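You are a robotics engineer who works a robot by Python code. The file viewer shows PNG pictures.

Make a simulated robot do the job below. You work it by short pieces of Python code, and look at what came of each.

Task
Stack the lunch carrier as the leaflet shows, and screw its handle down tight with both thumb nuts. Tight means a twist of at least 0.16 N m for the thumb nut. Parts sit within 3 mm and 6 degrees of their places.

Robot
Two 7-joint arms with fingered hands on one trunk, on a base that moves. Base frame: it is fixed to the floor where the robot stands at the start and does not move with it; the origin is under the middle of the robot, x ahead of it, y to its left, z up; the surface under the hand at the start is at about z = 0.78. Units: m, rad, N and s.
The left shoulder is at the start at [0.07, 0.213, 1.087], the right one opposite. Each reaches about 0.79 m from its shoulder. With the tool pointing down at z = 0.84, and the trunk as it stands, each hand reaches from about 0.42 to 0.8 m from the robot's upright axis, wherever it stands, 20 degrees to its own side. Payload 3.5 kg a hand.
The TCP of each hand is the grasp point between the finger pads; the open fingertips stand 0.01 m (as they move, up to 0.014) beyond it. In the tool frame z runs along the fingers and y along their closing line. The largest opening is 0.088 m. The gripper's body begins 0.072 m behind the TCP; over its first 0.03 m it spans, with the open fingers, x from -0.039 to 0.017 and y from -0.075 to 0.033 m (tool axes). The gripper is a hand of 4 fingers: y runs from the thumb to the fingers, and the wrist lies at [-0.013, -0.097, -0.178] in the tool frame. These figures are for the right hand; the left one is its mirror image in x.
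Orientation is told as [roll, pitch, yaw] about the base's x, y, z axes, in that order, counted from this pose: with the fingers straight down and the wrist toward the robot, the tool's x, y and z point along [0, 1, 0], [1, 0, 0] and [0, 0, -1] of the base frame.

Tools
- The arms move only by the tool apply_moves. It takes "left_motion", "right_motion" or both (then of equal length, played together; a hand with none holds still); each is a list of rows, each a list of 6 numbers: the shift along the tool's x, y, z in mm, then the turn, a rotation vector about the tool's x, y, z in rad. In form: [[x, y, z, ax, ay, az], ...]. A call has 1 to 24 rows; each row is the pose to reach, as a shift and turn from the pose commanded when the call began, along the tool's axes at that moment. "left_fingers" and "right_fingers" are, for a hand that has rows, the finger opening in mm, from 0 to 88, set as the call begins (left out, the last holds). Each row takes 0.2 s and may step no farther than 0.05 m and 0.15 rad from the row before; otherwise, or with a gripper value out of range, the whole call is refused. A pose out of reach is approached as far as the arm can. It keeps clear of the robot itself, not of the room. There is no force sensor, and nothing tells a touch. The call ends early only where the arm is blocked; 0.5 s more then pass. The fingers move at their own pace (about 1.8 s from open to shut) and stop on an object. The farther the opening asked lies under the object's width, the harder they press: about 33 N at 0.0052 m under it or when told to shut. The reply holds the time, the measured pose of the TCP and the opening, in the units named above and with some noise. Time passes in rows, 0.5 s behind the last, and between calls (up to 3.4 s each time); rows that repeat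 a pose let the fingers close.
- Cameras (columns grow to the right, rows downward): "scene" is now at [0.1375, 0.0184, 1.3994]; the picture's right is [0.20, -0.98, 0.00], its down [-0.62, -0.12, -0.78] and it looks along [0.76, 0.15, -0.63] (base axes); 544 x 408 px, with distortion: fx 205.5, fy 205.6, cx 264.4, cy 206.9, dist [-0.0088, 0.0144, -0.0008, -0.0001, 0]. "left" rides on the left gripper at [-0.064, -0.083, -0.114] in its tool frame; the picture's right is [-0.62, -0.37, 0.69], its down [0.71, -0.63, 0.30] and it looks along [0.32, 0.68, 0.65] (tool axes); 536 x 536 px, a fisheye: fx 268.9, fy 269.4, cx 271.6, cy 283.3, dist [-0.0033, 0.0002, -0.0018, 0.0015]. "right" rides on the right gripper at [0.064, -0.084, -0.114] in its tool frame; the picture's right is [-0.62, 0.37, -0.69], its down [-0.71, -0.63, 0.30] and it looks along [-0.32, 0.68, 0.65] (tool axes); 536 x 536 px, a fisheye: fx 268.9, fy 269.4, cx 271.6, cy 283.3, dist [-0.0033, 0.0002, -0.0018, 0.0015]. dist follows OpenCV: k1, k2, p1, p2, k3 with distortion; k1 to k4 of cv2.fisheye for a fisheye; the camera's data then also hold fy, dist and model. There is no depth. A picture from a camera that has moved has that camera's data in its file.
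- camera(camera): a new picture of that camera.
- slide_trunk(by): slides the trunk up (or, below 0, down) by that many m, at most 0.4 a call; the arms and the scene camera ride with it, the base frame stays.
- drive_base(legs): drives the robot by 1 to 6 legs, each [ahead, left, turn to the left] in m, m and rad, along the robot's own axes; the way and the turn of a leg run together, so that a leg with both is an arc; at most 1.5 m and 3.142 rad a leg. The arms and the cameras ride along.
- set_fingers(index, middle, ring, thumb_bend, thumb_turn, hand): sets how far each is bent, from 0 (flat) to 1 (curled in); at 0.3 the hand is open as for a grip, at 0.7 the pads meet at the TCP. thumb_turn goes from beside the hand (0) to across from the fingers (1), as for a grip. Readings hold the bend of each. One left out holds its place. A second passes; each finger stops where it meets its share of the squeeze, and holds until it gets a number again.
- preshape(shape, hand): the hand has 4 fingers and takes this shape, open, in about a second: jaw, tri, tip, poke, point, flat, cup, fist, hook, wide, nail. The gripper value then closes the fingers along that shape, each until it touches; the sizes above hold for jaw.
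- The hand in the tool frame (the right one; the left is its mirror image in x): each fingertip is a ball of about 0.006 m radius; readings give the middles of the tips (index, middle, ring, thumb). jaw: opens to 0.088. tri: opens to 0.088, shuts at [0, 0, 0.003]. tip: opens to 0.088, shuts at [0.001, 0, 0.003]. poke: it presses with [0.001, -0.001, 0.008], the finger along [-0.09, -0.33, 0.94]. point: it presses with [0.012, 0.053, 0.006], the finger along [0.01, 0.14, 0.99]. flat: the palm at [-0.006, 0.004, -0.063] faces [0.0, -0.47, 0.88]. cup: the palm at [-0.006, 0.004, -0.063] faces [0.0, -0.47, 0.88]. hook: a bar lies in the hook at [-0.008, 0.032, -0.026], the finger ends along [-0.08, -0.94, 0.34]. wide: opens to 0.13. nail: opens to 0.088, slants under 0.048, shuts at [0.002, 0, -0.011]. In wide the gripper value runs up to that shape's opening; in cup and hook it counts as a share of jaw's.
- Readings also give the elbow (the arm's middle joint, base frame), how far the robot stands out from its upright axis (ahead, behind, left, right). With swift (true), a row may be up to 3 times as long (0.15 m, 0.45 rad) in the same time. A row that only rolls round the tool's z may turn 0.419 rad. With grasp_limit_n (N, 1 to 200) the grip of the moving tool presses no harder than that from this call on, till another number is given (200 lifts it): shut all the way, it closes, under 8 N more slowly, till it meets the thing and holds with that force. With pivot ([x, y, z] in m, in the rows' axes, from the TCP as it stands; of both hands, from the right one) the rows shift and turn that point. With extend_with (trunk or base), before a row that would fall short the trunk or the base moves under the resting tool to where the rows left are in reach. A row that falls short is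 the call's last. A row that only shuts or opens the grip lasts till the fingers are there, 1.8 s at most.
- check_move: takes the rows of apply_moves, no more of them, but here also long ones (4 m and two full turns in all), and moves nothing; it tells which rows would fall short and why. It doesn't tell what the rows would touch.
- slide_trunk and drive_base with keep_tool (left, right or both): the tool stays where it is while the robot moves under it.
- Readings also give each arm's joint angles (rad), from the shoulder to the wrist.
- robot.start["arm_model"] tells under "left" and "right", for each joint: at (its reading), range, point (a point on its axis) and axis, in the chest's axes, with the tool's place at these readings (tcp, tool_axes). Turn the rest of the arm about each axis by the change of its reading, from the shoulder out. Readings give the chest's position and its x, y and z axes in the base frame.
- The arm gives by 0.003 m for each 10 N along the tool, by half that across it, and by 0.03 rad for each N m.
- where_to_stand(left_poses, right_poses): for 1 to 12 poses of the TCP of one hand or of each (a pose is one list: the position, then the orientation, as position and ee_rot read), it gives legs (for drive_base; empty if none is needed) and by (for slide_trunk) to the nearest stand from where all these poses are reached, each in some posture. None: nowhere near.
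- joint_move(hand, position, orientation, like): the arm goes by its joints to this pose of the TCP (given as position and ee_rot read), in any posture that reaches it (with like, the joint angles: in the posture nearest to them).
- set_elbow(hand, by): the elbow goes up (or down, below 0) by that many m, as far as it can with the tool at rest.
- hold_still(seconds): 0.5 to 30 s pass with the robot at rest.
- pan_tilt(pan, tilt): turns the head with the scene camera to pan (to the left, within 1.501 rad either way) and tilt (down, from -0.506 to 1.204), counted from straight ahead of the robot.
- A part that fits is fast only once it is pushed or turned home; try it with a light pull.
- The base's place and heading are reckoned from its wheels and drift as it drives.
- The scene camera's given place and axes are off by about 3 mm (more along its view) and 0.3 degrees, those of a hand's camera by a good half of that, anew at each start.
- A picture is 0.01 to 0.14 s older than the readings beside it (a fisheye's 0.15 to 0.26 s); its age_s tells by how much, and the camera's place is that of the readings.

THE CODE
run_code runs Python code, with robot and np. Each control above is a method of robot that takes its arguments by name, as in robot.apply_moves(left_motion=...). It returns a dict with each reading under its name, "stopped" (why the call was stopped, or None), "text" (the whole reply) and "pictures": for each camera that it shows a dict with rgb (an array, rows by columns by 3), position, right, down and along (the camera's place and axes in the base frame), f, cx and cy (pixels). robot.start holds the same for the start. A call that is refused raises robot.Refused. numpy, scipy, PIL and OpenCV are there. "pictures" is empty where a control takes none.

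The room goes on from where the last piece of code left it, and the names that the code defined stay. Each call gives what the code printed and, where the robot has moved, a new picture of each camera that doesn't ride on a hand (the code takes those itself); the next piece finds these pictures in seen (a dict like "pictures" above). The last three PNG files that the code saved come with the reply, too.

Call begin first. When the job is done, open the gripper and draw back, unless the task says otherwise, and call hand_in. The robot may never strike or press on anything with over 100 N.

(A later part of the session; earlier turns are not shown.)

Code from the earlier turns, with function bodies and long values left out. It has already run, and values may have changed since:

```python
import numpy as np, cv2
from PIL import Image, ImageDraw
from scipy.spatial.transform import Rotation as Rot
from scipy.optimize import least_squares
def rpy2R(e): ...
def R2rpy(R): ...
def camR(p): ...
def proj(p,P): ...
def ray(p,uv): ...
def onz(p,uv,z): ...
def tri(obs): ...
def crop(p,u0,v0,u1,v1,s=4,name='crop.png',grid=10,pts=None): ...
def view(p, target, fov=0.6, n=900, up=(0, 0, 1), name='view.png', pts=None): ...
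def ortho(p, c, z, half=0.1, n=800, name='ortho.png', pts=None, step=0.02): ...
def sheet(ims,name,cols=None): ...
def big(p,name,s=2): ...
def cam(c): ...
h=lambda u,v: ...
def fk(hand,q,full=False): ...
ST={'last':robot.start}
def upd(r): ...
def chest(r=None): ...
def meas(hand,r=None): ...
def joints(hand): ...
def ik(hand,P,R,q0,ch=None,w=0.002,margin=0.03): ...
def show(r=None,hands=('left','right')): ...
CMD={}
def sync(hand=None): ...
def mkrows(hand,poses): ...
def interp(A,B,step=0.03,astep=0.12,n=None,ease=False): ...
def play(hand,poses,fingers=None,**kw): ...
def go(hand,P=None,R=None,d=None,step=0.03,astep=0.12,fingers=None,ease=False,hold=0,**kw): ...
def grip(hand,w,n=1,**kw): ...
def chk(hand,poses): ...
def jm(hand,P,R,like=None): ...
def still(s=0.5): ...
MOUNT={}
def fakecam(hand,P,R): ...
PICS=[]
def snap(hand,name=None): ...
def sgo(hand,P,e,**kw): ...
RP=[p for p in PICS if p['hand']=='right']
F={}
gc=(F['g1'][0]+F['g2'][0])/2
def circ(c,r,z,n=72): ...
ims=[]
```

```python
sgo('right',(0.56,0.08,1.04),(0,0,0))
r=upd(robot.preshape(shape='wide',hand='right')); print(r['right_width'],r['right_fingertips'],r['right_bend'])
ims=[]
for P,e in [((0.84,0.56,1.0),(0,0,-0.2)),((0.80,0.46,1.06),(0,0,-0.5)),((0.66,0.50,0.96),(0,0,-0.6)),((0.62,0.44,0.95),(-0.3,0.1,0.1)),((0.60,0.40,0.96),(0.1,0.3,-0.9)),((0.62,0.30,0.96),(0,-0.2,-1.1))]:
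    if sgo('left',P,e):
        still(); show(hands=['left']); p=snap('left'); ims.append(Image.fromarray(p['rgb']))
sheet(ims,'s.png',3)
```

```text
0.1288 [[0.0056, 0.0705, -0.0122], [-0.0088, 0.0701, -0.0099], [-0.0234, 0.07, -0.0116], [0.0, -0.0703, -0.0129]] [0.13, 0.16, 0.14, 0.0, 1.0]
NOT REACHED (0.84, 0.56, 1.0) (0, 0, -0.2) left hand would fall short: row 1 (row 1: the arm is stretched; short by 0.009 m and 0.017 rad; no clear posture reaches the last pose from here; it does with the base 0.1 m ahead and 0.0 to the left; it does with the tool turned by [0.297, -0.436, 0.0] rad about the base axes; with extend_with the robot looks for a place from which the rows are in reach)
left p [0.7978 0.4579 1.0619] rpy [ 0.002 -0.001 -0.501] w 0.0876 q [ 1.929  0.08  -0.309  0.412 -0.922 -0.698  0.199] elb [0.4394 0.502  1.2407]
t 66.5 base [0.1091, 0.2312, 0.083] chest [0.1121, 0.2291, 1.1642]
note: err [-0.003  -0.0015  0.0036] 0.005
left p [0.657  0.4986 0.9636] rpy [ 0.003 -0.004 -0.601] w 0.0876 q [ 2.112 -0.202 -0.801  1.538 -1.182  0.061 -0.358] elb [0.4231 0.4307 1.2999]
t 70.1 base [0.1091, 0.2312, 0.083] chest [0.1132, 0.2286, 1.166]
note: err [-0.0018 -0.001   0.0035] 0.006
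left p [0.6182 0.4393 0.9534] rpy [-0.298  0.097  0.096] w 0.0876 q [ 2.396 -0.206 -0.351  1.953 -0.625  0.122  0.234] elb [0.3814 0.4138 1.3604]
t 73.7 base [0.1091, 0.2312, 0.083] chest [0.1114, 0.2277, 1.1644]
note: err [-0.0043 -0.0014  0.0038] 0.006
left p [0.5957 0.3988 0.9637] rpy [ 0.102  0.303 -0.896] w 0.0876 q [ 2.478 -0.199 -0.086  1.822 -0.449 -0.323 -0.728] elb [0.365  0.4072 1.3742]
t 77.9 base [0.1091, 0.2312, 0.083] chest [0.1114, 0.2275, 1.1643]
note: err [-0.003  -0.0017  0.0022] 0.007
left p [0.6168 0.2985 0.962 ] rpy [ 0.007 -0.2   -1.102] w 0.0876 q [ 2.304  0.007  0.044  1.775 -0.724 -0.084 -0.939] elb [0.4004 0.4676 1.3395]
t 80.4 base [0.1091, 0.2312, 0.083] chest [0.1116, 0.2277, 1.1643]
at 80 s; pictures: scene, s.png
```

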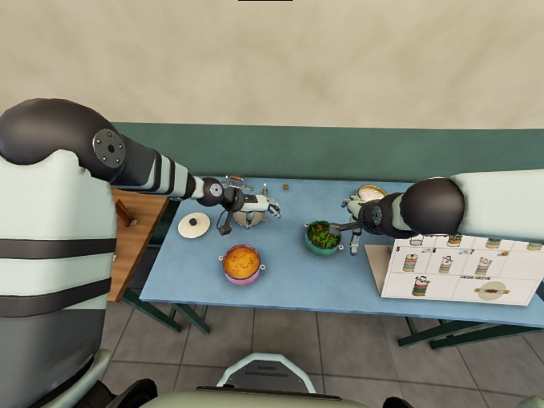

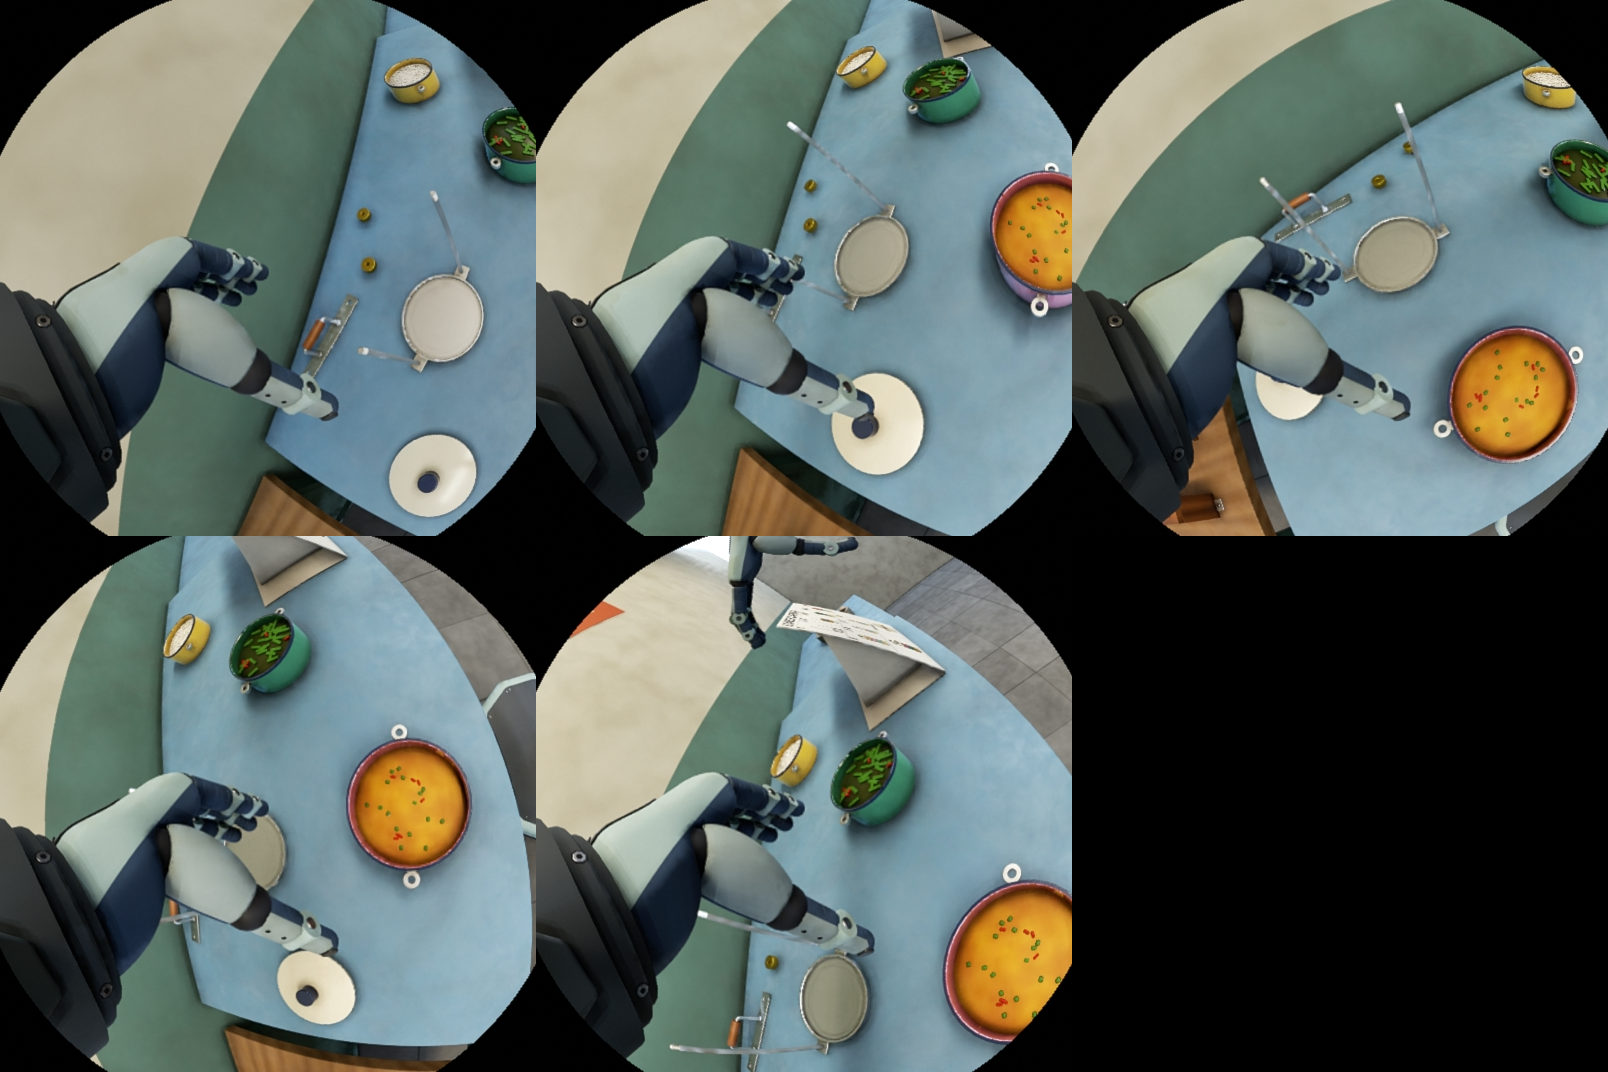

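```python
lib4=r'''
def opatch(p,X,half,res=0.00025):
    n=int(round(2*half/res))+1; g=np.linspace(half,-half,n)
    A,B=np.meshgrid(X[0]+g,X[1]+g,indexing='ij')
    m=proj(p,np.c_[A.ravel(),B.ravel(),np.full(n*n,X[2])]).reshape(n,n,2).astype(np.float32)
    return cv2.remap(p['rgb'].astype(np.float32),m[...,0],m[...,1],cv2.INTER_CUBIC)
def peak(S):
    i,j=np.unravel_index(np.argmax(S),S.shape)
    if i in (0,S.shape[0]-1) or j in (0,S.shape[1]-1): return i,j,-1
    di=.5*(S[i-1,j]-S[i+1,j])/(S[i-1,j]-2*S[i,j]+S[i+1,j]-1e-12); dj=.5*(S[i,j-1]-S[i,j+1])/(S[i,j-1]-2*S[i,j]+S[i,j+1]-1e-12)
    return i+di,j+dj,S[i,j]
def match(p,X,T,half,srch=0.006,res=0.00025,gray=False,mask=None):
    I=opatch(p,X,half+srch,res)
    if gray: I=I.mean(2)
    S=cv2.matchTemplate(I,T.astype(np.float32),cv2.TM_CCOEFF_NORMED,mask=mask); S=np.nan_to_num(S,nan=0,posinf=0,neginf=0)
    i,j,s=peak(S); k=(S.shape[0]-1)/2
    Y=np.array([X[0]-(i-k)*res,X[1]-(j-k)*res,X[2]])
    return Y,s
def ringT(ri,ro,half,res=0.00025,blur=0.0006):
    n=int(round(2*half/res))+1; g=np.linspace(half,-half,n); A,B=np.meshgrid(g,g,indexing='ij'); r=np.hypot(A,B)
    f=lambda x:1/(1+np.exp(-x/blur*1.7))
    return (f(r-ri)*f(ro-r)).astype(np.float32),r
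def lug(p,X,srch=0.006):
    T,r=ringT(0.0038,0.0088,0.011)
    I=opatch(p,X,0.011+srch); G=I[...,0]*0.7+I[...,1]*0.3
    S=cv2.matchTemplate(G,T,cv2.TM_CCOEFF_NORMED,mask=(r<0.011).astype(np.float32)); S=np.nan_to_num(S,nan=0,posinf=0,neginf=0)
    i,j,s=peak(S); k=(S.shape[0]-1)/2
    return np.array([X[0]-(i-k)*.00025,X[1]-(j-k)*.00025,X[2]]),s
def inview(p,X,m=12):
    uv=proj(p,X)[0]; return m<uv[0]<536-m and m<uv[1]<536-m and np.hypot(uv[0]-271.6,uv[1]-283.3)<300-m
'''
open('lib4.py','w').write(lib4); exec(lib4)
print([(p['id'],p['hand']) for p in PICS])
LM={'g1':F['g1'][0],'g2':F['g2'][0]}
LM['p1'],e=tri([(PICS[14],(1442-1072,429)),(PICS[15],(411,880-536)),(PICS[11],(1184-1072,731-536)),(PICS[13],(1039-536,306))]);print(LM['p1'],e)
LM['p2'],e=tri([(PICS[14],(1576-1072,354)),(PICS[15],(399,732-536)),(PICS[11],(1197-1072,858-536)),(PICS[6],(91,284))]);print(LM['p2'],e)
pc=(LM['p1']+LM['p2'])/2
ims=[ortho(PICS[i],pc,0.82,half=0.07,n=400,name=None) for i in (15,14,11,6)]+[ortho(PICS[i],gc,0.82,half=0.07,n=400,name=None) for i in (0,2,8,12)]
ims+=[ortho(PICS[i],(0.94,0.29),0.795,half=0.07,n=400,name=None) for i in (12,1,3)]+[ortho(PICS[1],(0.70,0.6),0.81,half=0.07,n=400,name=None)]
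sheet(ims,'s.png',4)
```

```text
[(0, 'right'), (1, 'left'), (2, 'right'), (3, 'right'), (4, 'right'), (5, 'right'), (6, 'right'), (7, 'right'), (8, 'right'), (9, 'right'), (10, 'right'), (11, 'right'), (12, 'left'), (13, 'left'), (14, 'left'), (15, 'left'), (16, 'left')]
[0.5477 0.4344 0.8277] [[3.4, -0.8], [0.8, 1.6], [2.9, -0.9], [1.8, 1.7]]
[0.5333 0.2908 0.8291] [[3.3, 1.5], [2.3, 1.1], [1.4, -0.9], [3.2, -2.0]]
at 80 s; pictures: s.png
```

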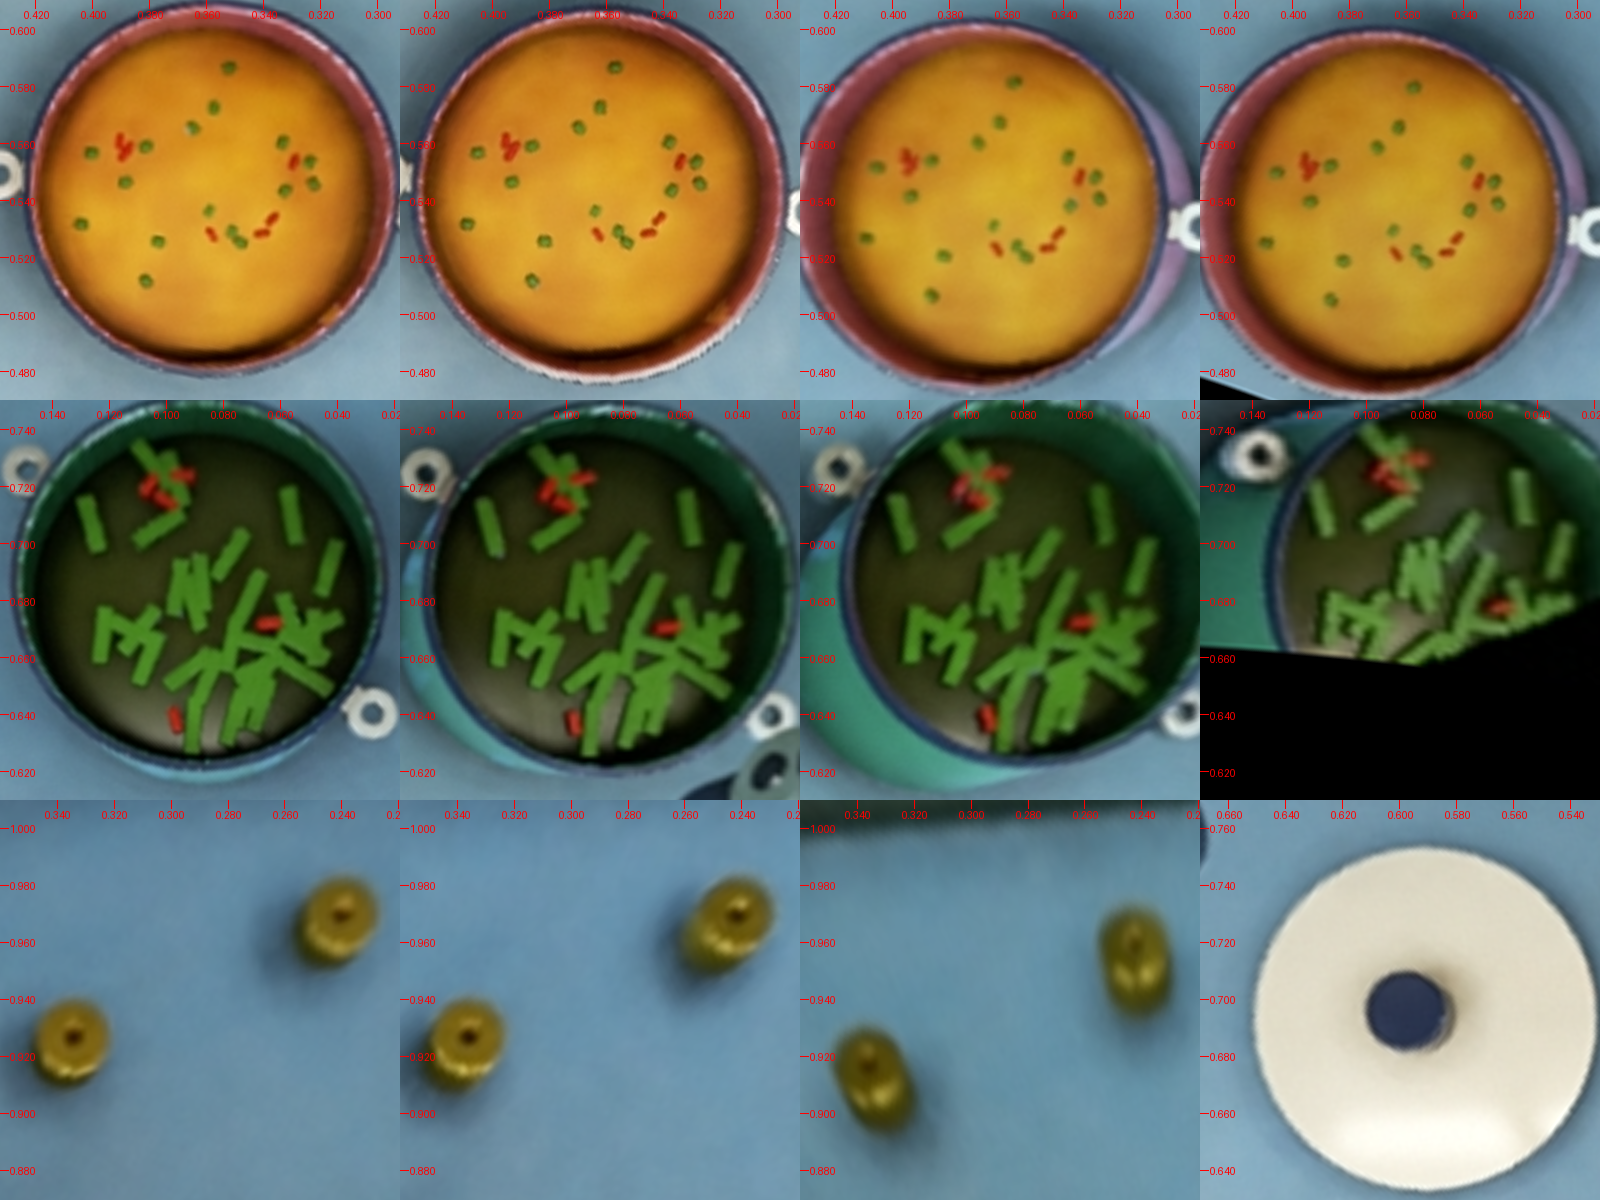

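```python
def blob(p,X,size=0.05,kind='nut'):
    d=np.linalg.norm(X-p['position']); q=view(p,X,fov=size/d,n=160,name=None); I=q['rgb'].astype(float)
    if kind=='nut': w=((I[...,0]+I[...,1])/2-I[...,2])>12
    elif kind=='knob': w=I.mean(2)<110
    n,lab,st,ce=cv2.connectedComponentsWithStats(w.astype(np.uint8))
    if n<2: return None
    k=1+np.argmax(st[1:,4]); x,y,w_,h_,a=st[k]
    if x==0 or y==0 or x+w_>=160 or y+h_>=160: return None
    cs,_=cv2.findContours((lab==k).astype(np.uint8),cv2.RETR_EXTERNAL,cv2.CHAIN_APPROX_NONE); hull=cv2.convexHull(cs[0]); M=cv2.moments(hull)
    c=(M['m10']/M['m00'],M['m01']/M['m00'])
    return proj(p,q['position']+ray(q,c)[0]*d)[0],w_*size/160,h_*size/160
REF={}
for k,(i,X) in dict(pa=(15,(0.556,0.39,0.82)),pb=(15,(0.552,0.329,0.82)),pc=(15,(0.53,0.349,0.82)),pd=(15,(0.575,0.358,0.82)),pe=(15,(0.52,0.38,0.82)),
        ga=(0,(0.72,0.10,0.82)),gb=(0,(0.668,0.112,0.82)),gc=(0,(0.672,0.066,0.82)),gd=(0,(0.645,0.092,0.82)),ge=(0,(0.70,0.05,0.82))).items():
    LM[k]=np.array(X); REF[k]=opatch(PICS[i],LM[k],0.013)
LM['n1']=np.array([0.918,0.336,0.787]); LM['n2']=np.array([0.96,0.243,0.787]); LM['knob']=np.array([0.695,0.597,0.80])
OBS=[]
for p in PICS:
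    row=[]
    for k,X in LM.items():
        if not inview(p,X): continue
        if k in ('g1','g2','p1','p2'):
            Y,s=lug(p,X,0.011)
            if s>0.62: OBS.append((p['id'],k,proj(p,Y)[0],0.3)); row.append(f'{k}:{s:.2f}')
        elif k in REF:
            Y,s=match(p,X,REF[k],0.013,0.012)
            if s>0.72: OBS.append((p['id'],k,proj(p,Y)[0],0.3)); row.append(f'{k}:{s:.2f}')
        elif k[0]=='n':
            b=blob(p,X,0.06,'nut')
            if b and 0.021<b[1]<0.031: OBS.append((p['id'],k,b[0],0.3)); row.append(f'{k}:{b[1]:.4f}x{b[2]:.4f}')
    print(p['id'],row)
ims=[]
for k in ['rodR','rodL']:
    for p in PICS:
        X=F[k][0]
        if inview(p,X):
            d=np.linalg.norm(X-p['position']); im=view(p,X,fov=0.04/d,n=200,name=None,pts=[X])['im']; ImageDraw.Draw(im).text((5,185),f"{k} {p['id']}",fill=(255,255,0)); ims.append(im)
sheet(ims,'s.png',7)
```

```text
0 ['g1:0.68', 'g2:0.94', 'ga:1.00', 'gb:1.00', 'gc:1.00', 'gd:1.00', 'ge:1.00', 'n1:0.0236x0.0217', 'n2:0.0236x0.0217']
1 ['n1:0.0263x0.0255', 'n2:0.0251x0.0244']
2 ['g1:0.92', 'g2:0.69', 'ga:0.97', 'gb:0.97', 'gc:0.96', 'gd:0.72', 'ge:0.96', 'n1:0.0251x0.0248', 'n2:0.0248x0.0236']
3 ['g1:0.91', 'g2:0.79', 'gb:0.98', 'gc:0.98', 'gd:0.80', 'ge:0.96', 'n1:0.0248x0.0236', 'n2:0.0244x0.0229']
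4 ['g1:0.66', 'g2:0.78', 'p2:0.89', 'ga:0.92', 'gb:0.88', 'n1:0.0244x0.0225', 'n2:0.0240x0.0217']
5 ['g1:0.92', 'g2:0.90', 'p1:0.69', 'p2:0.90', 'pa:0.95', 'pb:0.96', 'pc:0.97', 'pd:0.97', 'pe:0.92', 'ga:0.89', 'gb:0.97', 'gc:0.98', 'ge:0.96', 'n1:0.0244x0.0229', 'n2:0.0236x0.0214']
6 ['g2:0.70', 'p2:0.89', 'pa:0.97', 'pb:0.97', 'pc:0.97', 'pd:0.96', 'pe:0.96', 'n1:0.0251x0.0232', 'n2:0.0240x0.0225']
7 ['g1:0.70', 'g2:0.88', 'p2:0.91', 'pb:0.96', 'pd:0.96', 'n1:0.0236x0.0221', 'n2:0.0236x0.0221']
8 ['g1:0.85', 'g2:0.71', 'ga:0.93', 'gb:0.95', 'gc:0.94', 'ge:0.91', 'n1:0.0251x0.0232', 'n2:0.0244x0.0229']
9 ['g1:0.88', 'p2:0.89', 'pb:0.96', 'pc:0.97', 'ga:0.96', 'gb:0.95', 'gc:0.93', 'gd:0.77', 'ge:0.92', 'n1:0.0255x0.0248', 'n2:0.0251x0.0244']
10 ['g1:0.66', 'p2:0.93', 'pb:0.96', 'pd:0.93', 'ga:0.86', 'gb:0.85', 'gc:0.90', 'ge:0.83', 'n2:0.0236x0.0202']
11 ['g2:0.84', 'p2:0.89', 'pa:0.96', 'pb:0.97', 'pc:0.98', 'pd:0.96', 'pe:0.95', 'ga:0.92', 'gb:0.94', 'gc:0.96', 'ge:0.95', 'n1:0.0255x0.0232']
12 ['g1:0.87', 'ga:0.87', 'ge:0.89', 'n1:0.0266x0.0263', 'n2:0.0259x0.0248']
13 ['g1:0.64', 'p1:0.92', 'pa:0.97', 'pb:0.97', 'pd:0.95', 'n1:0.0255x0.0240', 'n2:0.0255x0.0229']
14 ['g1:0.79', 'p1:0.94', 'p2:0.81', 'pa:0.98', 'pb:0.98', 'pc:0.98', 'pd:0.97', 'pe:0.97', 'ga:0.89', 'gb:0.92', 'ge:0.86', 'n1:0.0255x0.0240']
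15 ['g1:0.73', 'p1:0.95', 'p2:0.87', 'pa:1.00', 'pb:1.00', 'pc:1.00', 'pd:1.00', 'pe:1.00', 'gb:0.90', 'gc:0.91', 'ge:0.85']
16 ['g1:0.66', 'p2:0.90', 'pa:0.96', 'pb:0.97', 'pc:0.97', 'pd:0.96', 'n1:0.0251x0.0232']
at 80 s; pictures: s.png
```

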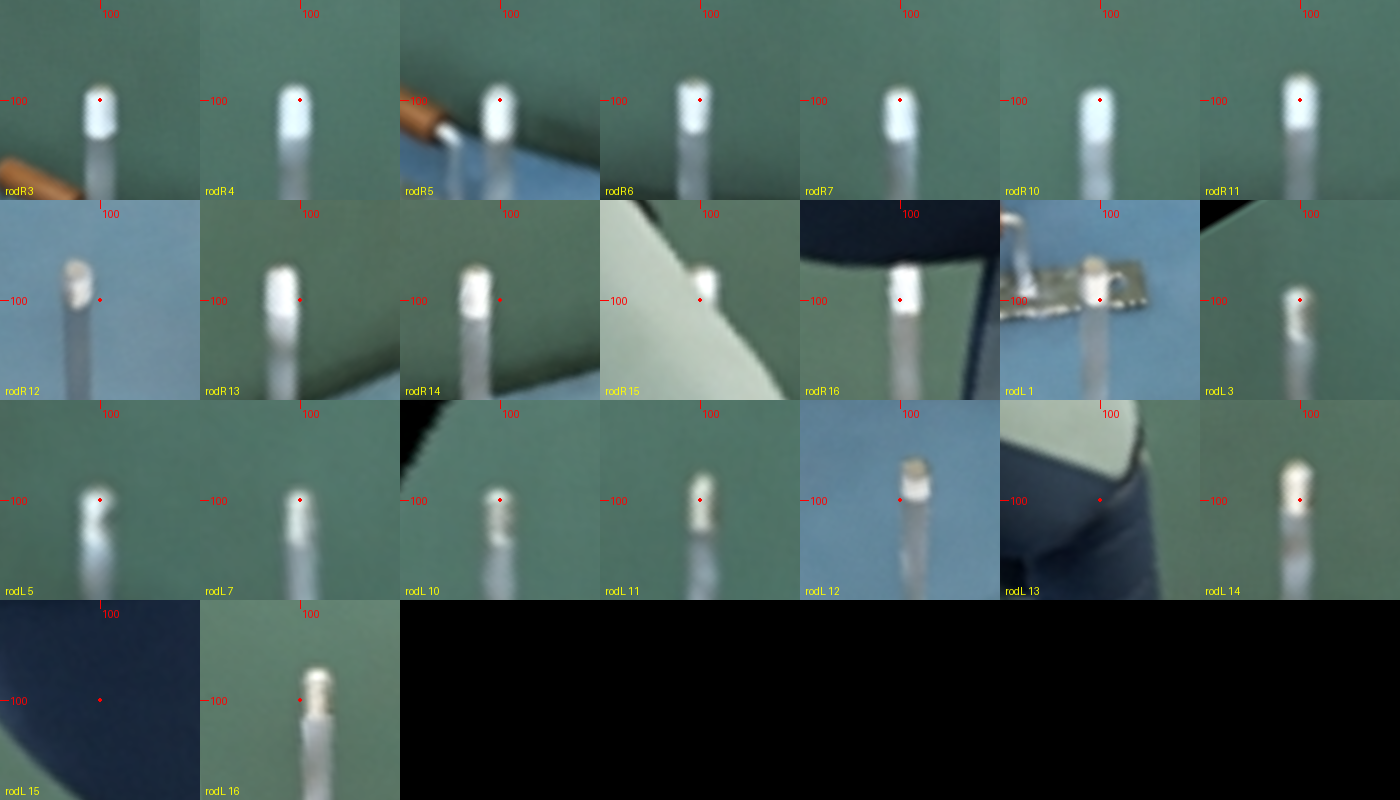

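```python
picks={'rodR':{3:(100,112),4:(95,111),5:(99,112),6:(94,106),7:(100,113),10:(97,114),11:(100,102),12:(78,85),13:(82,92),14:(76,92),16:(105,89)},
'rodL':{1:(95,82),3:(99,114),5:(98,113),7:(100,115),10:(100,117),11:(102,102),12:(115,79),14:(97,87),16:(117,93)}}
for k,dd in picks.items():
    X=F[k][0]; LM[k]=X.copy()
    for i,c in dd.items():
        p=PICS[i]; d=np.linalg.norm(X-p['position']); q=view(p,X,fov=0.04/d,n=200,name=None)
        OBS.append((i,k,proj(p,q['position']+ray(q,c)[0]*d)[0],0.4))
def adj(p,m,e=None,w=None):
    # m: mount correction (camera axes), e: per-picture correction (world axes)
    q=dict(p); C=camR(p); pos=p['position']+C.T@m[:3]; C=Rot.from_rotvec(m[3:6]).as_matrix()@C
    if e is not None: pos=pos+e[:3]; C=C@Rot.from_rotvec(e[3:]).as_matrix().T
    if w is not None: pos=pos+w
    q['position']=pos; q['right'],q['down'],q['along']=C
    if len(m)>6: q['f']=p['f']*(1+m[6]); q['fy']=p['fy']*(1+m[6]); q['cx']=p['cx']+m[7]*100; q['cy']=p['cy']+m[8]*100
    return q
names=sorted({o[1] for o in OBS}); ids=sorted({o[0] for o in OBS})
def BA(sw=0.004,si=1e-5):
    nL=len(names); nP=len(ids)
    def unpack(x): return x[:9],x[9:18],x[18:21],x[21:21+3*nL].reshape(-1,3),x[21+3*nL:].reshape(-1,6)
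    by={i:[o for o in OBS if o[0]==i] for i in ids}
    def f(x):
        mr,ml,w,X,E=unpack(x); r=[]
        for n,i in enumerate(ids):
            p=PICS[i]; q=adj(p,mr if p['hand']=='right' else ml,E[n],None if p['hand']=='right' else w)
            uv=proj(q,[X[names.index(o[1])] for o in by[i]])
            r.append(((uv-np.array([o[2] for o in by[i]]))/np.array([[o[3]] for o in by[i]])).ravel())
        sm=np.r_[[0.003]*3,[0.004]*3,[si]*3]
        r+= [mr/sm,ml/sm,w/sw,(E/np.r_[[0.0009]*3,[0.0015]*3]).ravel()]
        return np.concatenate(r)
    x0=np.r_[np.zeros(21),np.array([LM[k] for k in names]).ravel(),np.zeros(6*nP)]
    s=least_squares(f,x0,loss='soft_l1',f_scale=1.5,x_scale=0.001,max_nfev=40)
    r=f(s.x); no=2*len(OBS)
    print('cost',s.cost,'obs rms',np.sqrt(np.mean(r[:no]**2)),'med',np.median(abs(r[:no])))
    return unpack(s.x)
for sw,si in [(1e-5,1e-5),(0.005,1e-5),(0.005,0.01)]:
    mr,ml,w,X,E=BA(sw,si); print('mr',mr*1000,'\nml',ml*1000,'\nw',w*1000,'E rms',E.std(0)*1000)
    print({k:X[names.index(k)].round(4).tolist() for k in ['g1','g2','p1','p2','rodR','rodL','n1','n2']})
    for a,b in [('g1','g2'),('p1','p2'),('rodR','rodL')]: print(round(np.linalg.norm(X[names.index(a)]-X[names.index(b)]),4),end=' ')
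    print()
```

```text
cost 32.59142762149713 obs rms 0.3574691019616933 med 0.1894227870445775
mr [ 0.2891 -0.8144  2.0489 -0.1489  0.1133 -2.3767 -0.0001  0.      0.    ] 
ml [ 3.4143  1.712  -0.8559  2.7444 -3.692  -4.5222 -0.     -0.     -0.    ] 
w [-0. -0. -0.] E rms [0.3382 0.536  0.4323 0.629  0.6231 0.5894]
{'g1': [0.7242, 0.1479, 0.8255], 'g2': [0.6405, 0.0292, 0.8254], 'p1': [0.5447, 0.4352, 0.8258], 'p2': [0.5317, 0.2912, 0.8267], 'rodR': [0.7643, 0.3151, 0.9759], 'rodL': [0.7861, 0.4576, 0.9763], 'n1': [0.9191, 0.3372, 0.7895], 'n2': [0.9614, 0.244, 0.7892]}
0.1452 0.1445 0.1441 
cost 32.262382570985636 obs rms 0.35680760708169995 med 0.19021864861637522
mr [-0.0314 -0.5094  2.3235 -0.2873  0.1915 -2.0921 -0.0001  0.      0.    ] 
ml [ 2.7429  1.7237 -1.2246  2.9618 -3.5198 -4.2568 -0.     -0.     -0.    ] 
w [-0.4952 -0.5873 -1.2585] E rms [0.3272 0.5237 0.4374 0.6312 0.6423 0.585 ]
{'g1': [0.7239, 0.1479, 0.8252], 'g2': [0.6404, 0.0292, 0.8251], 'p1': [0.5444, 0.4349, 0.8255], 'p2': [0.5315, 0.2911, 0.8264], 'rodR': [0.7639, 0.315, 0.9754], 'rodL': [0.7857, 0.4574, 0.9758], 'n1': [0.9186, 0.3371, 0.7892], 'n2': [0.9609, 0.244, 0.7889]}
0.1451 0.1444 0.144 
cost 29.930423709185675 obs rms 0.3367165780856744 med 0.17410239392849766
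mr [-0.0457 -0.6006  3.0744  1.5407 -0.5646 -1.7731 -3.2659  0.0376  4.4366] 
ml [ 2.679   1.6191 -0.7464  2.1364 -1.7027 -3.4801 -2.2537 -3.0957 -3.8058] 
w [-0.5666 -0.5534 -1.2421] E rms [0.3507 0.5274 0.4274 0.6203 0.588  0.6153]
{'g1': [0.7239, 0.1478, 0.8254], 'g2': [0.6403, 0.0291, 0.8255], 'p1': [0.5443, 0.4348, 0.8259], 'p2': [0.5315, 0.2911, 0.8267], 'rodR': [0.764, 0.3151, 0.9755], 'rodL': [0.7857, 0.4577, 0.9761], 'n1': [0.9188, 0.3373, 0.7895], 'n2': [0.9612, 0.2441, 0.7892]}
0.1452 0.1443 0.1442
at 80 s; pictures: none, as the robot has not moved
```

```python
mr,ml,w,X,E=BA(1e-5,1e-5)
CAL={'right':mr[:6].copy(),'left':ml[:6].copy()}
MAP={k:X[i].copy() for i,k in enumerate(names)}
RAW=[dict(p) for p in PICS]
for n,i in enumerate(ids): PICS[i]=adj(RAW[i],CAL[RAW[i]['hand']],E[n])
def snap(hand,name=None):
    r=robot.camera(camera=hand); p=r['pictures'][hand]; p['hand']=hand
    p['T']={h_:meas(h_) for h_ in ('left','right')}; p['C']=dict(CMD); p['t']=ST['last']['time']; p['id']=len(PICS)
    p['tips']={h_:np.array(ST['last'][h_+'_fingertips']) for h_ in ('left','right')}
    RAW.append(dict(p))
    if hand!='scene': p['tcp']=meas(hand); p=adj(p,CAL[hand])
    PICS.append(p)
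    if name: big(p,name)
    return p
# mean mount (camera in tool frame), calibrated
for hand in ('left','right'):
    ts=[];Ms=[]
    for p in RAW:
        if p['hand']==hand:
            q=adj(p,CAL[hand]); P,R=p['tcp']; ts.append(R.T@(q['position']-P)); Ms.append(camR(q)@R)
    MOUNT[hand]=(np.mean(ts,0),Rot.from_matrix(Ms).mean().as_matrix(),MOUNT[hand][2]); print(hand,MOUNT[hand][0],np.std(ts,0))
sgo('right',(0.55,0.09,0.93),(0,0,0))
sgo('left',(0.64,0.30,0.95),(0,-0.5,-1.0)); still(); show()
p=snap('left'); P,R=meas('right'); tips=P+p['tips']['right']@R.T
view(p,P+[0,0,0.05],fov=0.9,n=1000,name='a.png',pts=np.r_[tips,[P]])
p2=snap('right'); view(p2,P,fov=1.6,n=1000,name='b.png',pts=np.r_[tips,[P]]);
```

```text
cost 32.59142762149713 obs rms 0.3574691019616933 med 0.1894227870445775
left [-0.0645 -0.0858 -0.1124] [0.0007 0.0006 0.0007]
right [ 0.0647 -0.082  -0.1128] [0.0012 0.0007 0.0006]
note: err [-0.0024 -0.0008  0.0034] 0.008
left p [0.6376 0.2989 0.9539] rpy [ 0.005 -0.502 -1.007] w 0.0876 q [ 2.124  0.173  0.072  1.766 -0.901  0.131 -1.126] elb [0.4177 0.5168 1.2934]
right p [0.5469 0.09   0.9291] rpy [-0.001  0.002  0.002] w 0.1292 q [2.339 0.443 0.642 2.407 0.878 0.506 0.223] elb [ 0.418  -0.0695  1.3391]
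t 84.6 base [0.1091, 0.2312, 0.083] chest [0.1127, 0.2286, 1.1641]
at 85 s; pictures: scene, a.png, b.png
```

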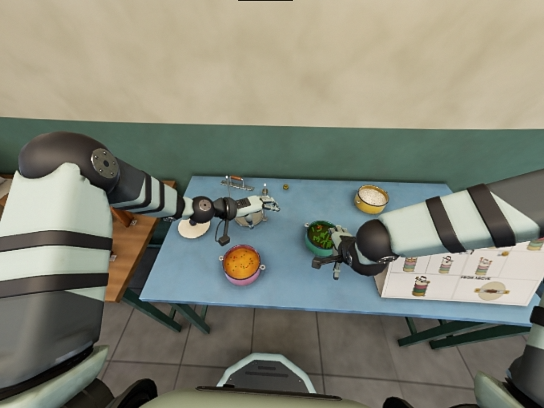

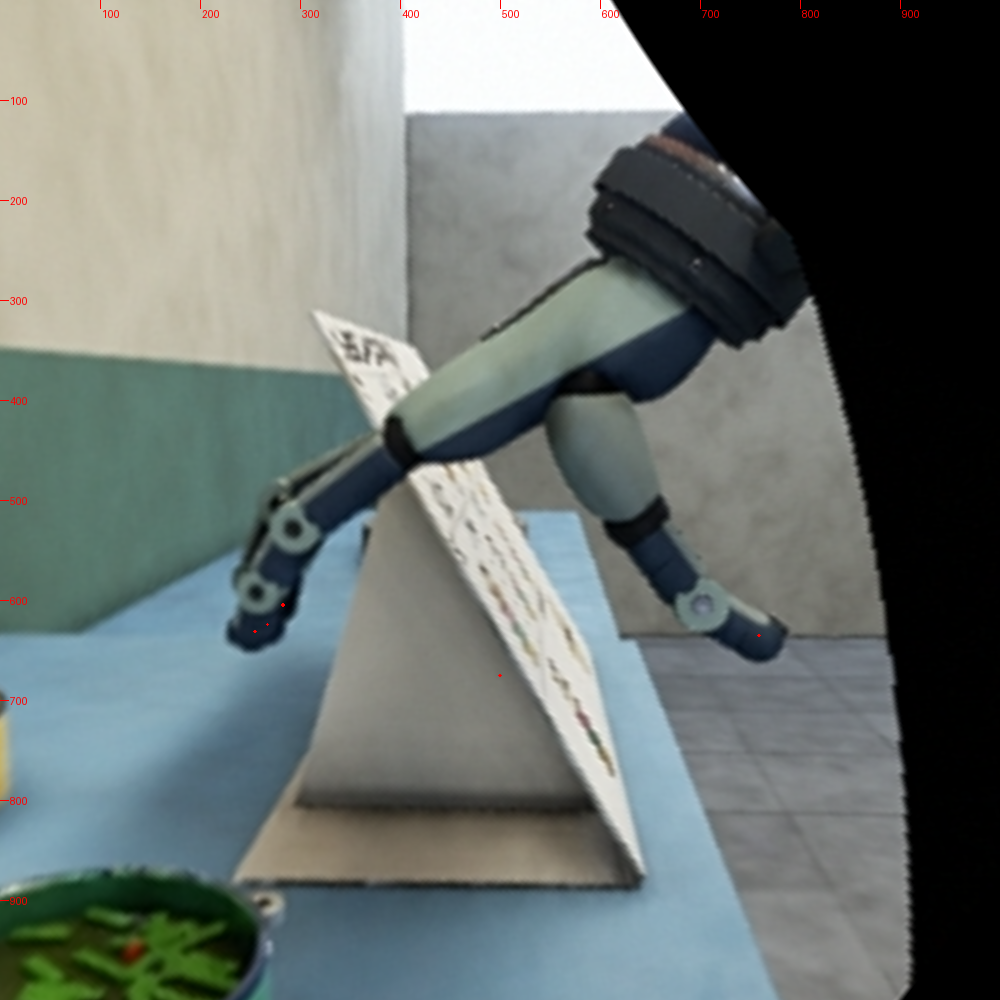

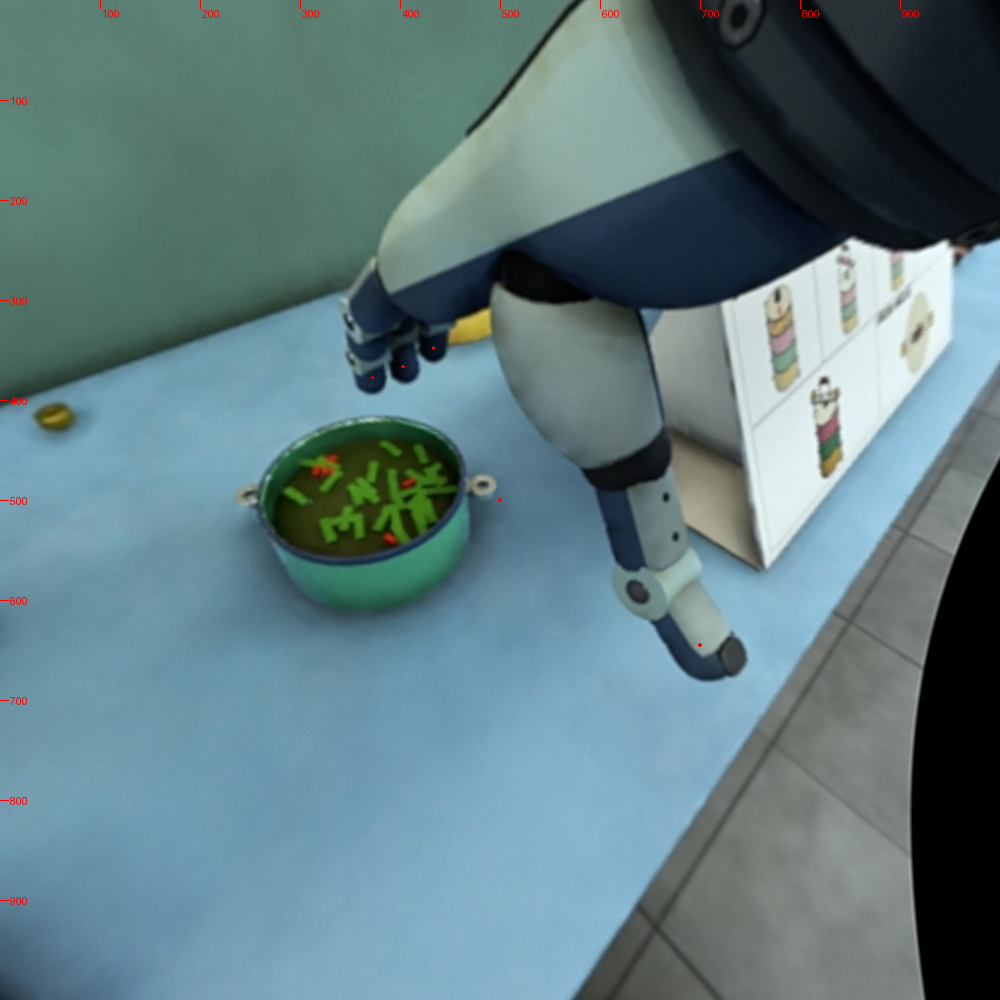

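```python
print({k:v.round(4).tolist() for k,v in MAP.items()})
gc=(MAP['g1']+MAP['g2'])/2; pc=(MAP['p1']+MAP['p2'])/2
ims=[]
for p,c in [(PICS[4],gc),(PICS[8],gc),(PICS[15],pc),(PICS[11],pc)]:
    d=np.linalg.norm(c-p['position'])
    ims.append(view(p,c-[0,0,0.01],fov=0.17/d,n=700,name=None,pts=np.r_[circ(c,0.0605,0.835,36),circ(c,0.0575,0.835,36),circ(c,0.059,0.781,36),circ(c,0.057,0.818,18)])['im'])
sheet(ims,'s.png',2)
p=PICS[0]; P,R=p['tcp']; im=Image.fromarray(p['rgb']).resize((1072,1072)); d=ImageDraw.Draw(im)
for a in range(0,360,15):
    X=P+R@np.array([-0.004+0.0727*np.cos(np.radians(a)),0.0727*np.sin(np.radians(a)),0.003]); u,v=proj(p,X)[0]*2
    d.ellipse([u-3,v-3,u+3,v+3],fill=(255,0,0)); d.text((u+4,v),str(a),fill=(255,255,0))
im.save('a.png')
```

```text
{'g1': [0.7242, 0.1479, 0.8255], 'g2': [0.6405, 0.0292, 0.8254], 'ga': [0.7187, 0.0997, 0.8249], 'gb': [0.6681, 0.1116, 0.8247], 'gc': [0.672, 0.0664, 0.8244], 'gd': [0.6458, 0.0919, 0.8235], 'ge': [0.6997, 0.0505, 0.8239], 'n1': [0.9191, 0.3372, 0.7895], 'n2': [0.9614, 0.244, 0.7892], 'p1': [0.5447, 0.4352, 0.8258], 'p2': [0.5317, 0.2912, 0.8267], 'pa': [0.5516, 0.393, 0.8221], 'pb': [0.5474, 0.3329, 0.8222], 'pc': [0.5259, 0.3527, 0.8224], 'pd': [0.5703, 0.3615, 0.8222], 'pe': [0.5162, 0.3832, 0.8219], 'rodL': [0.7861, 0.4576, 0.9763], 'rodR': [0.7643, 0.3151, 0.9759]}
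at 85 s; pictures: s.png, a.png
```

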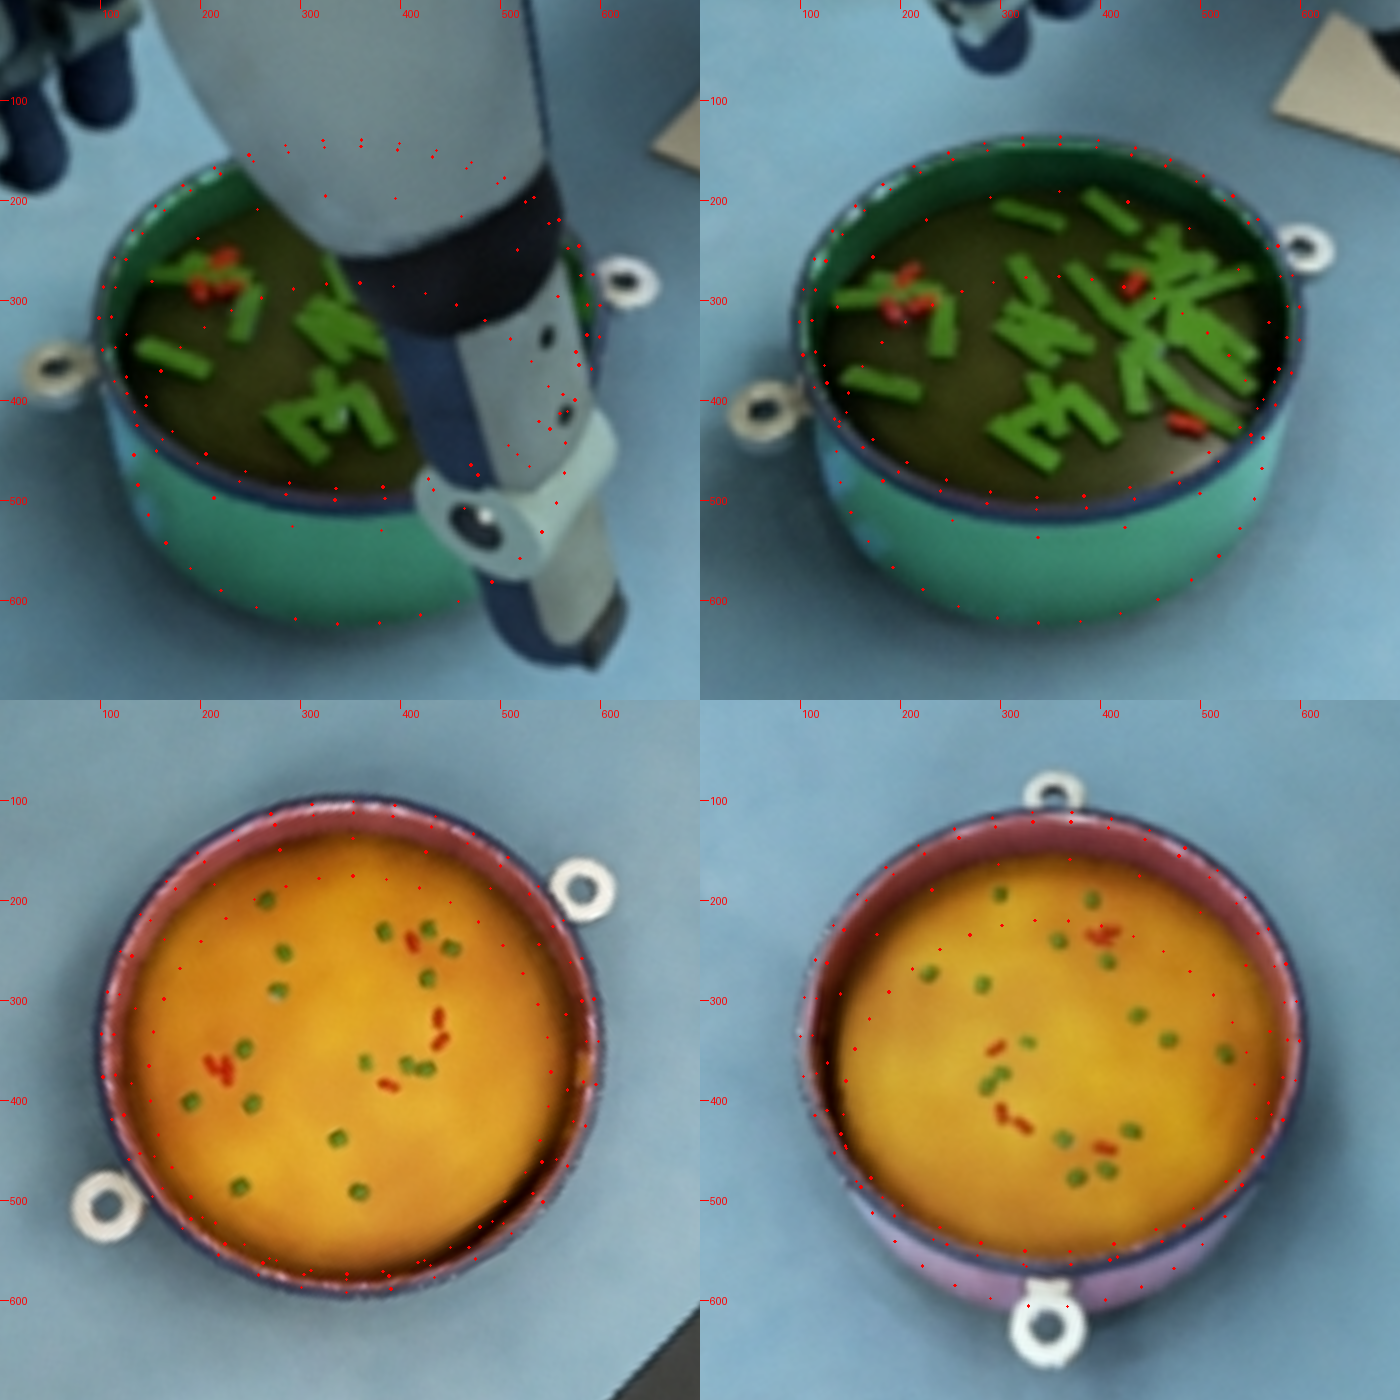

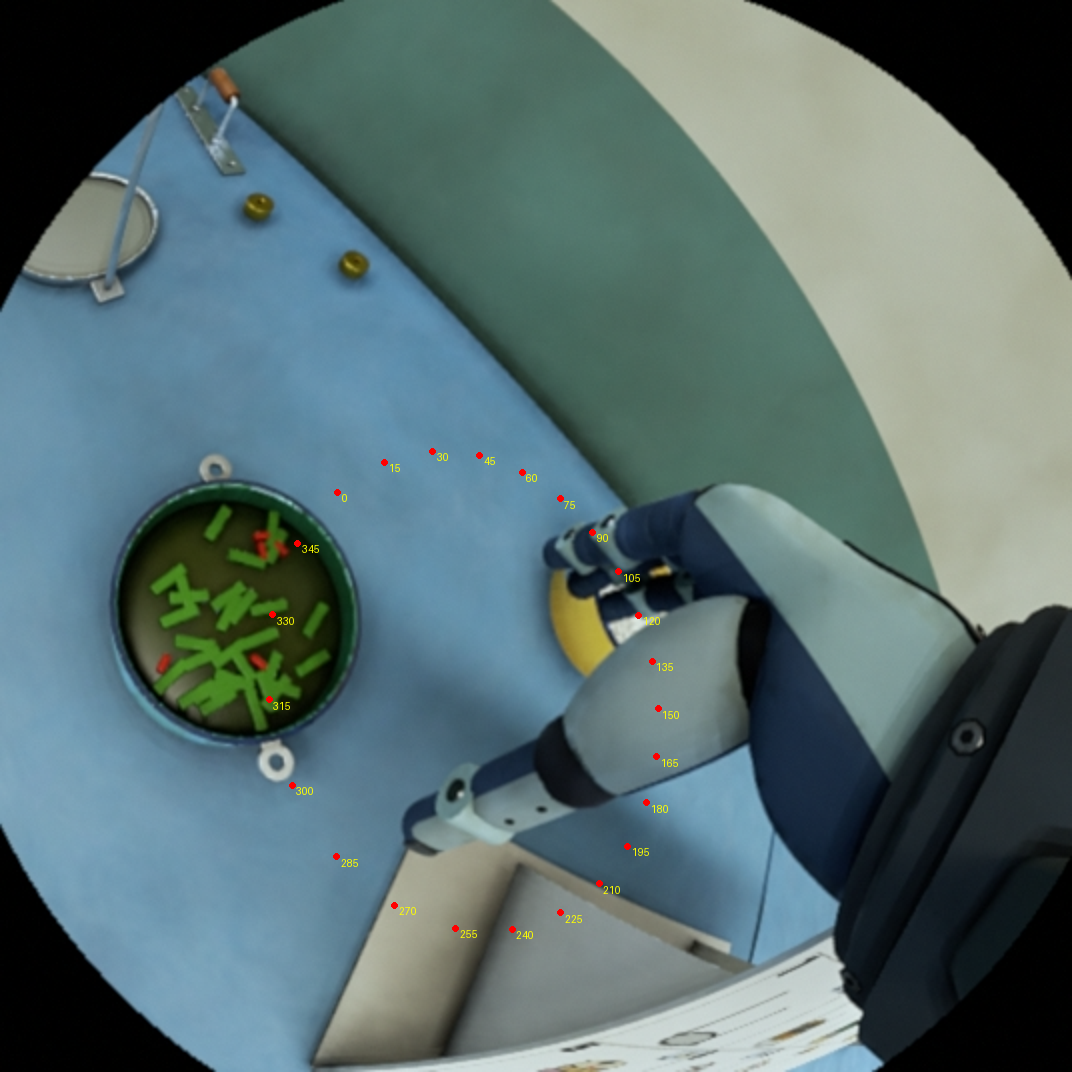

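```python
def circfit(ps,c0,r0,z0):
    pass
def tipsW(hand,r=None):
    r=r or ST['last']; P,R=meas(hand,r); return P+np.array(r[hand+'_fingertips'])@R.T
def resync(hand,n=1.0):
    # pull the tracked command toward the reading
    P,R=meas(hand); P0,Ra=CMD[hand]
    CMD[hand]=(P0+n*(P-P0),Rot.from_rotvec(n*Rot.from_matrix(R@Ra.T).as_rotvec()).as_matrix()@Ra)
for hand in ('left','right'):
    print(hand,meas(hand)[0]-CMD[hand][0],Rot.from_matrix(meas(hand)[1]@CMD[hand][1].T).as_rotvec())
CMD['left']=(CMD['left'][0]+[-0.003,-0.0012,0.0034],CMD['left'][1])
CMD['right']=(CMD['right'][0]+[-0.0018,0.0012,0.001],CMD['right'][1])
yaw=np.radians(-25.2); Rg=rpy2R((0,0,yaw)); Pg=gc+Rg@np.array([0.0045,0,0]); Pg[2]=0.88
r=grip('right',80); print(r['right_width'],r['right_fingertips'])
sgo('right',Pg+[0,0,0.04],Rg); sgo('right',Pg,Rg)
sgo('left',(0.66,0.30,0.90),(0,-0.4,-0.9)); still(); show()
a=snap('left'); b=snap('right'); T=tipsW('right')
def two(X,size=0.2,n=800,pts=None,name='s.png',ps=None):
    ps=ps or [PICS[-2],PICS[-1]]
    qs=[view(p,X,fov=2*np.arctan(size/2/np.linalg.norm(X-p['position'])),n=n,name=None,pts=pts) for p in ps]
    if name: sheet([q['im'] for q in qs],name)
    return qs
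two(gc+[0,0,0.03],pts=np.r_[T,circ(gc,0.059,0.8335,36)]);
```

```text
left [-0.0024 -0.0011  0.0039] [ 0.0007 -0.0048 -0.0046]
right [-0.0031  0.     -0.0009] [-0.001  0.002  0.002]
0.0815 [[0.0043, 0.0422, 0.005], [-0.0091, 0.046, 0.0042], [-0.0223, 0.0464, 0.0007], [-0.0003, -0.0458, 0.0028]]
left p [0.6604 0.3003 0.8998] rpy [ 0.002 -0.402 -0.898] w 0.0876 q [ 2.019  0.101  0.098  1.66  -0.756  0.209 -1.009] elb [0.4351 0.4969 1.2657]
right p [0.6855 0.0924 0.8802] rpy [ 0.002  0.004 -0.438] w 0.081 q [2.04  0.204 0.632 1.7   0.93  0.243 0.374] elb [0.4691 0.001  1.2766]
t 91.9 base [0.1091, 0.2312, 0.083] chest [0.1126, 0.2284, 1.1643]
at 92 s; pictures: scene, s.png
```

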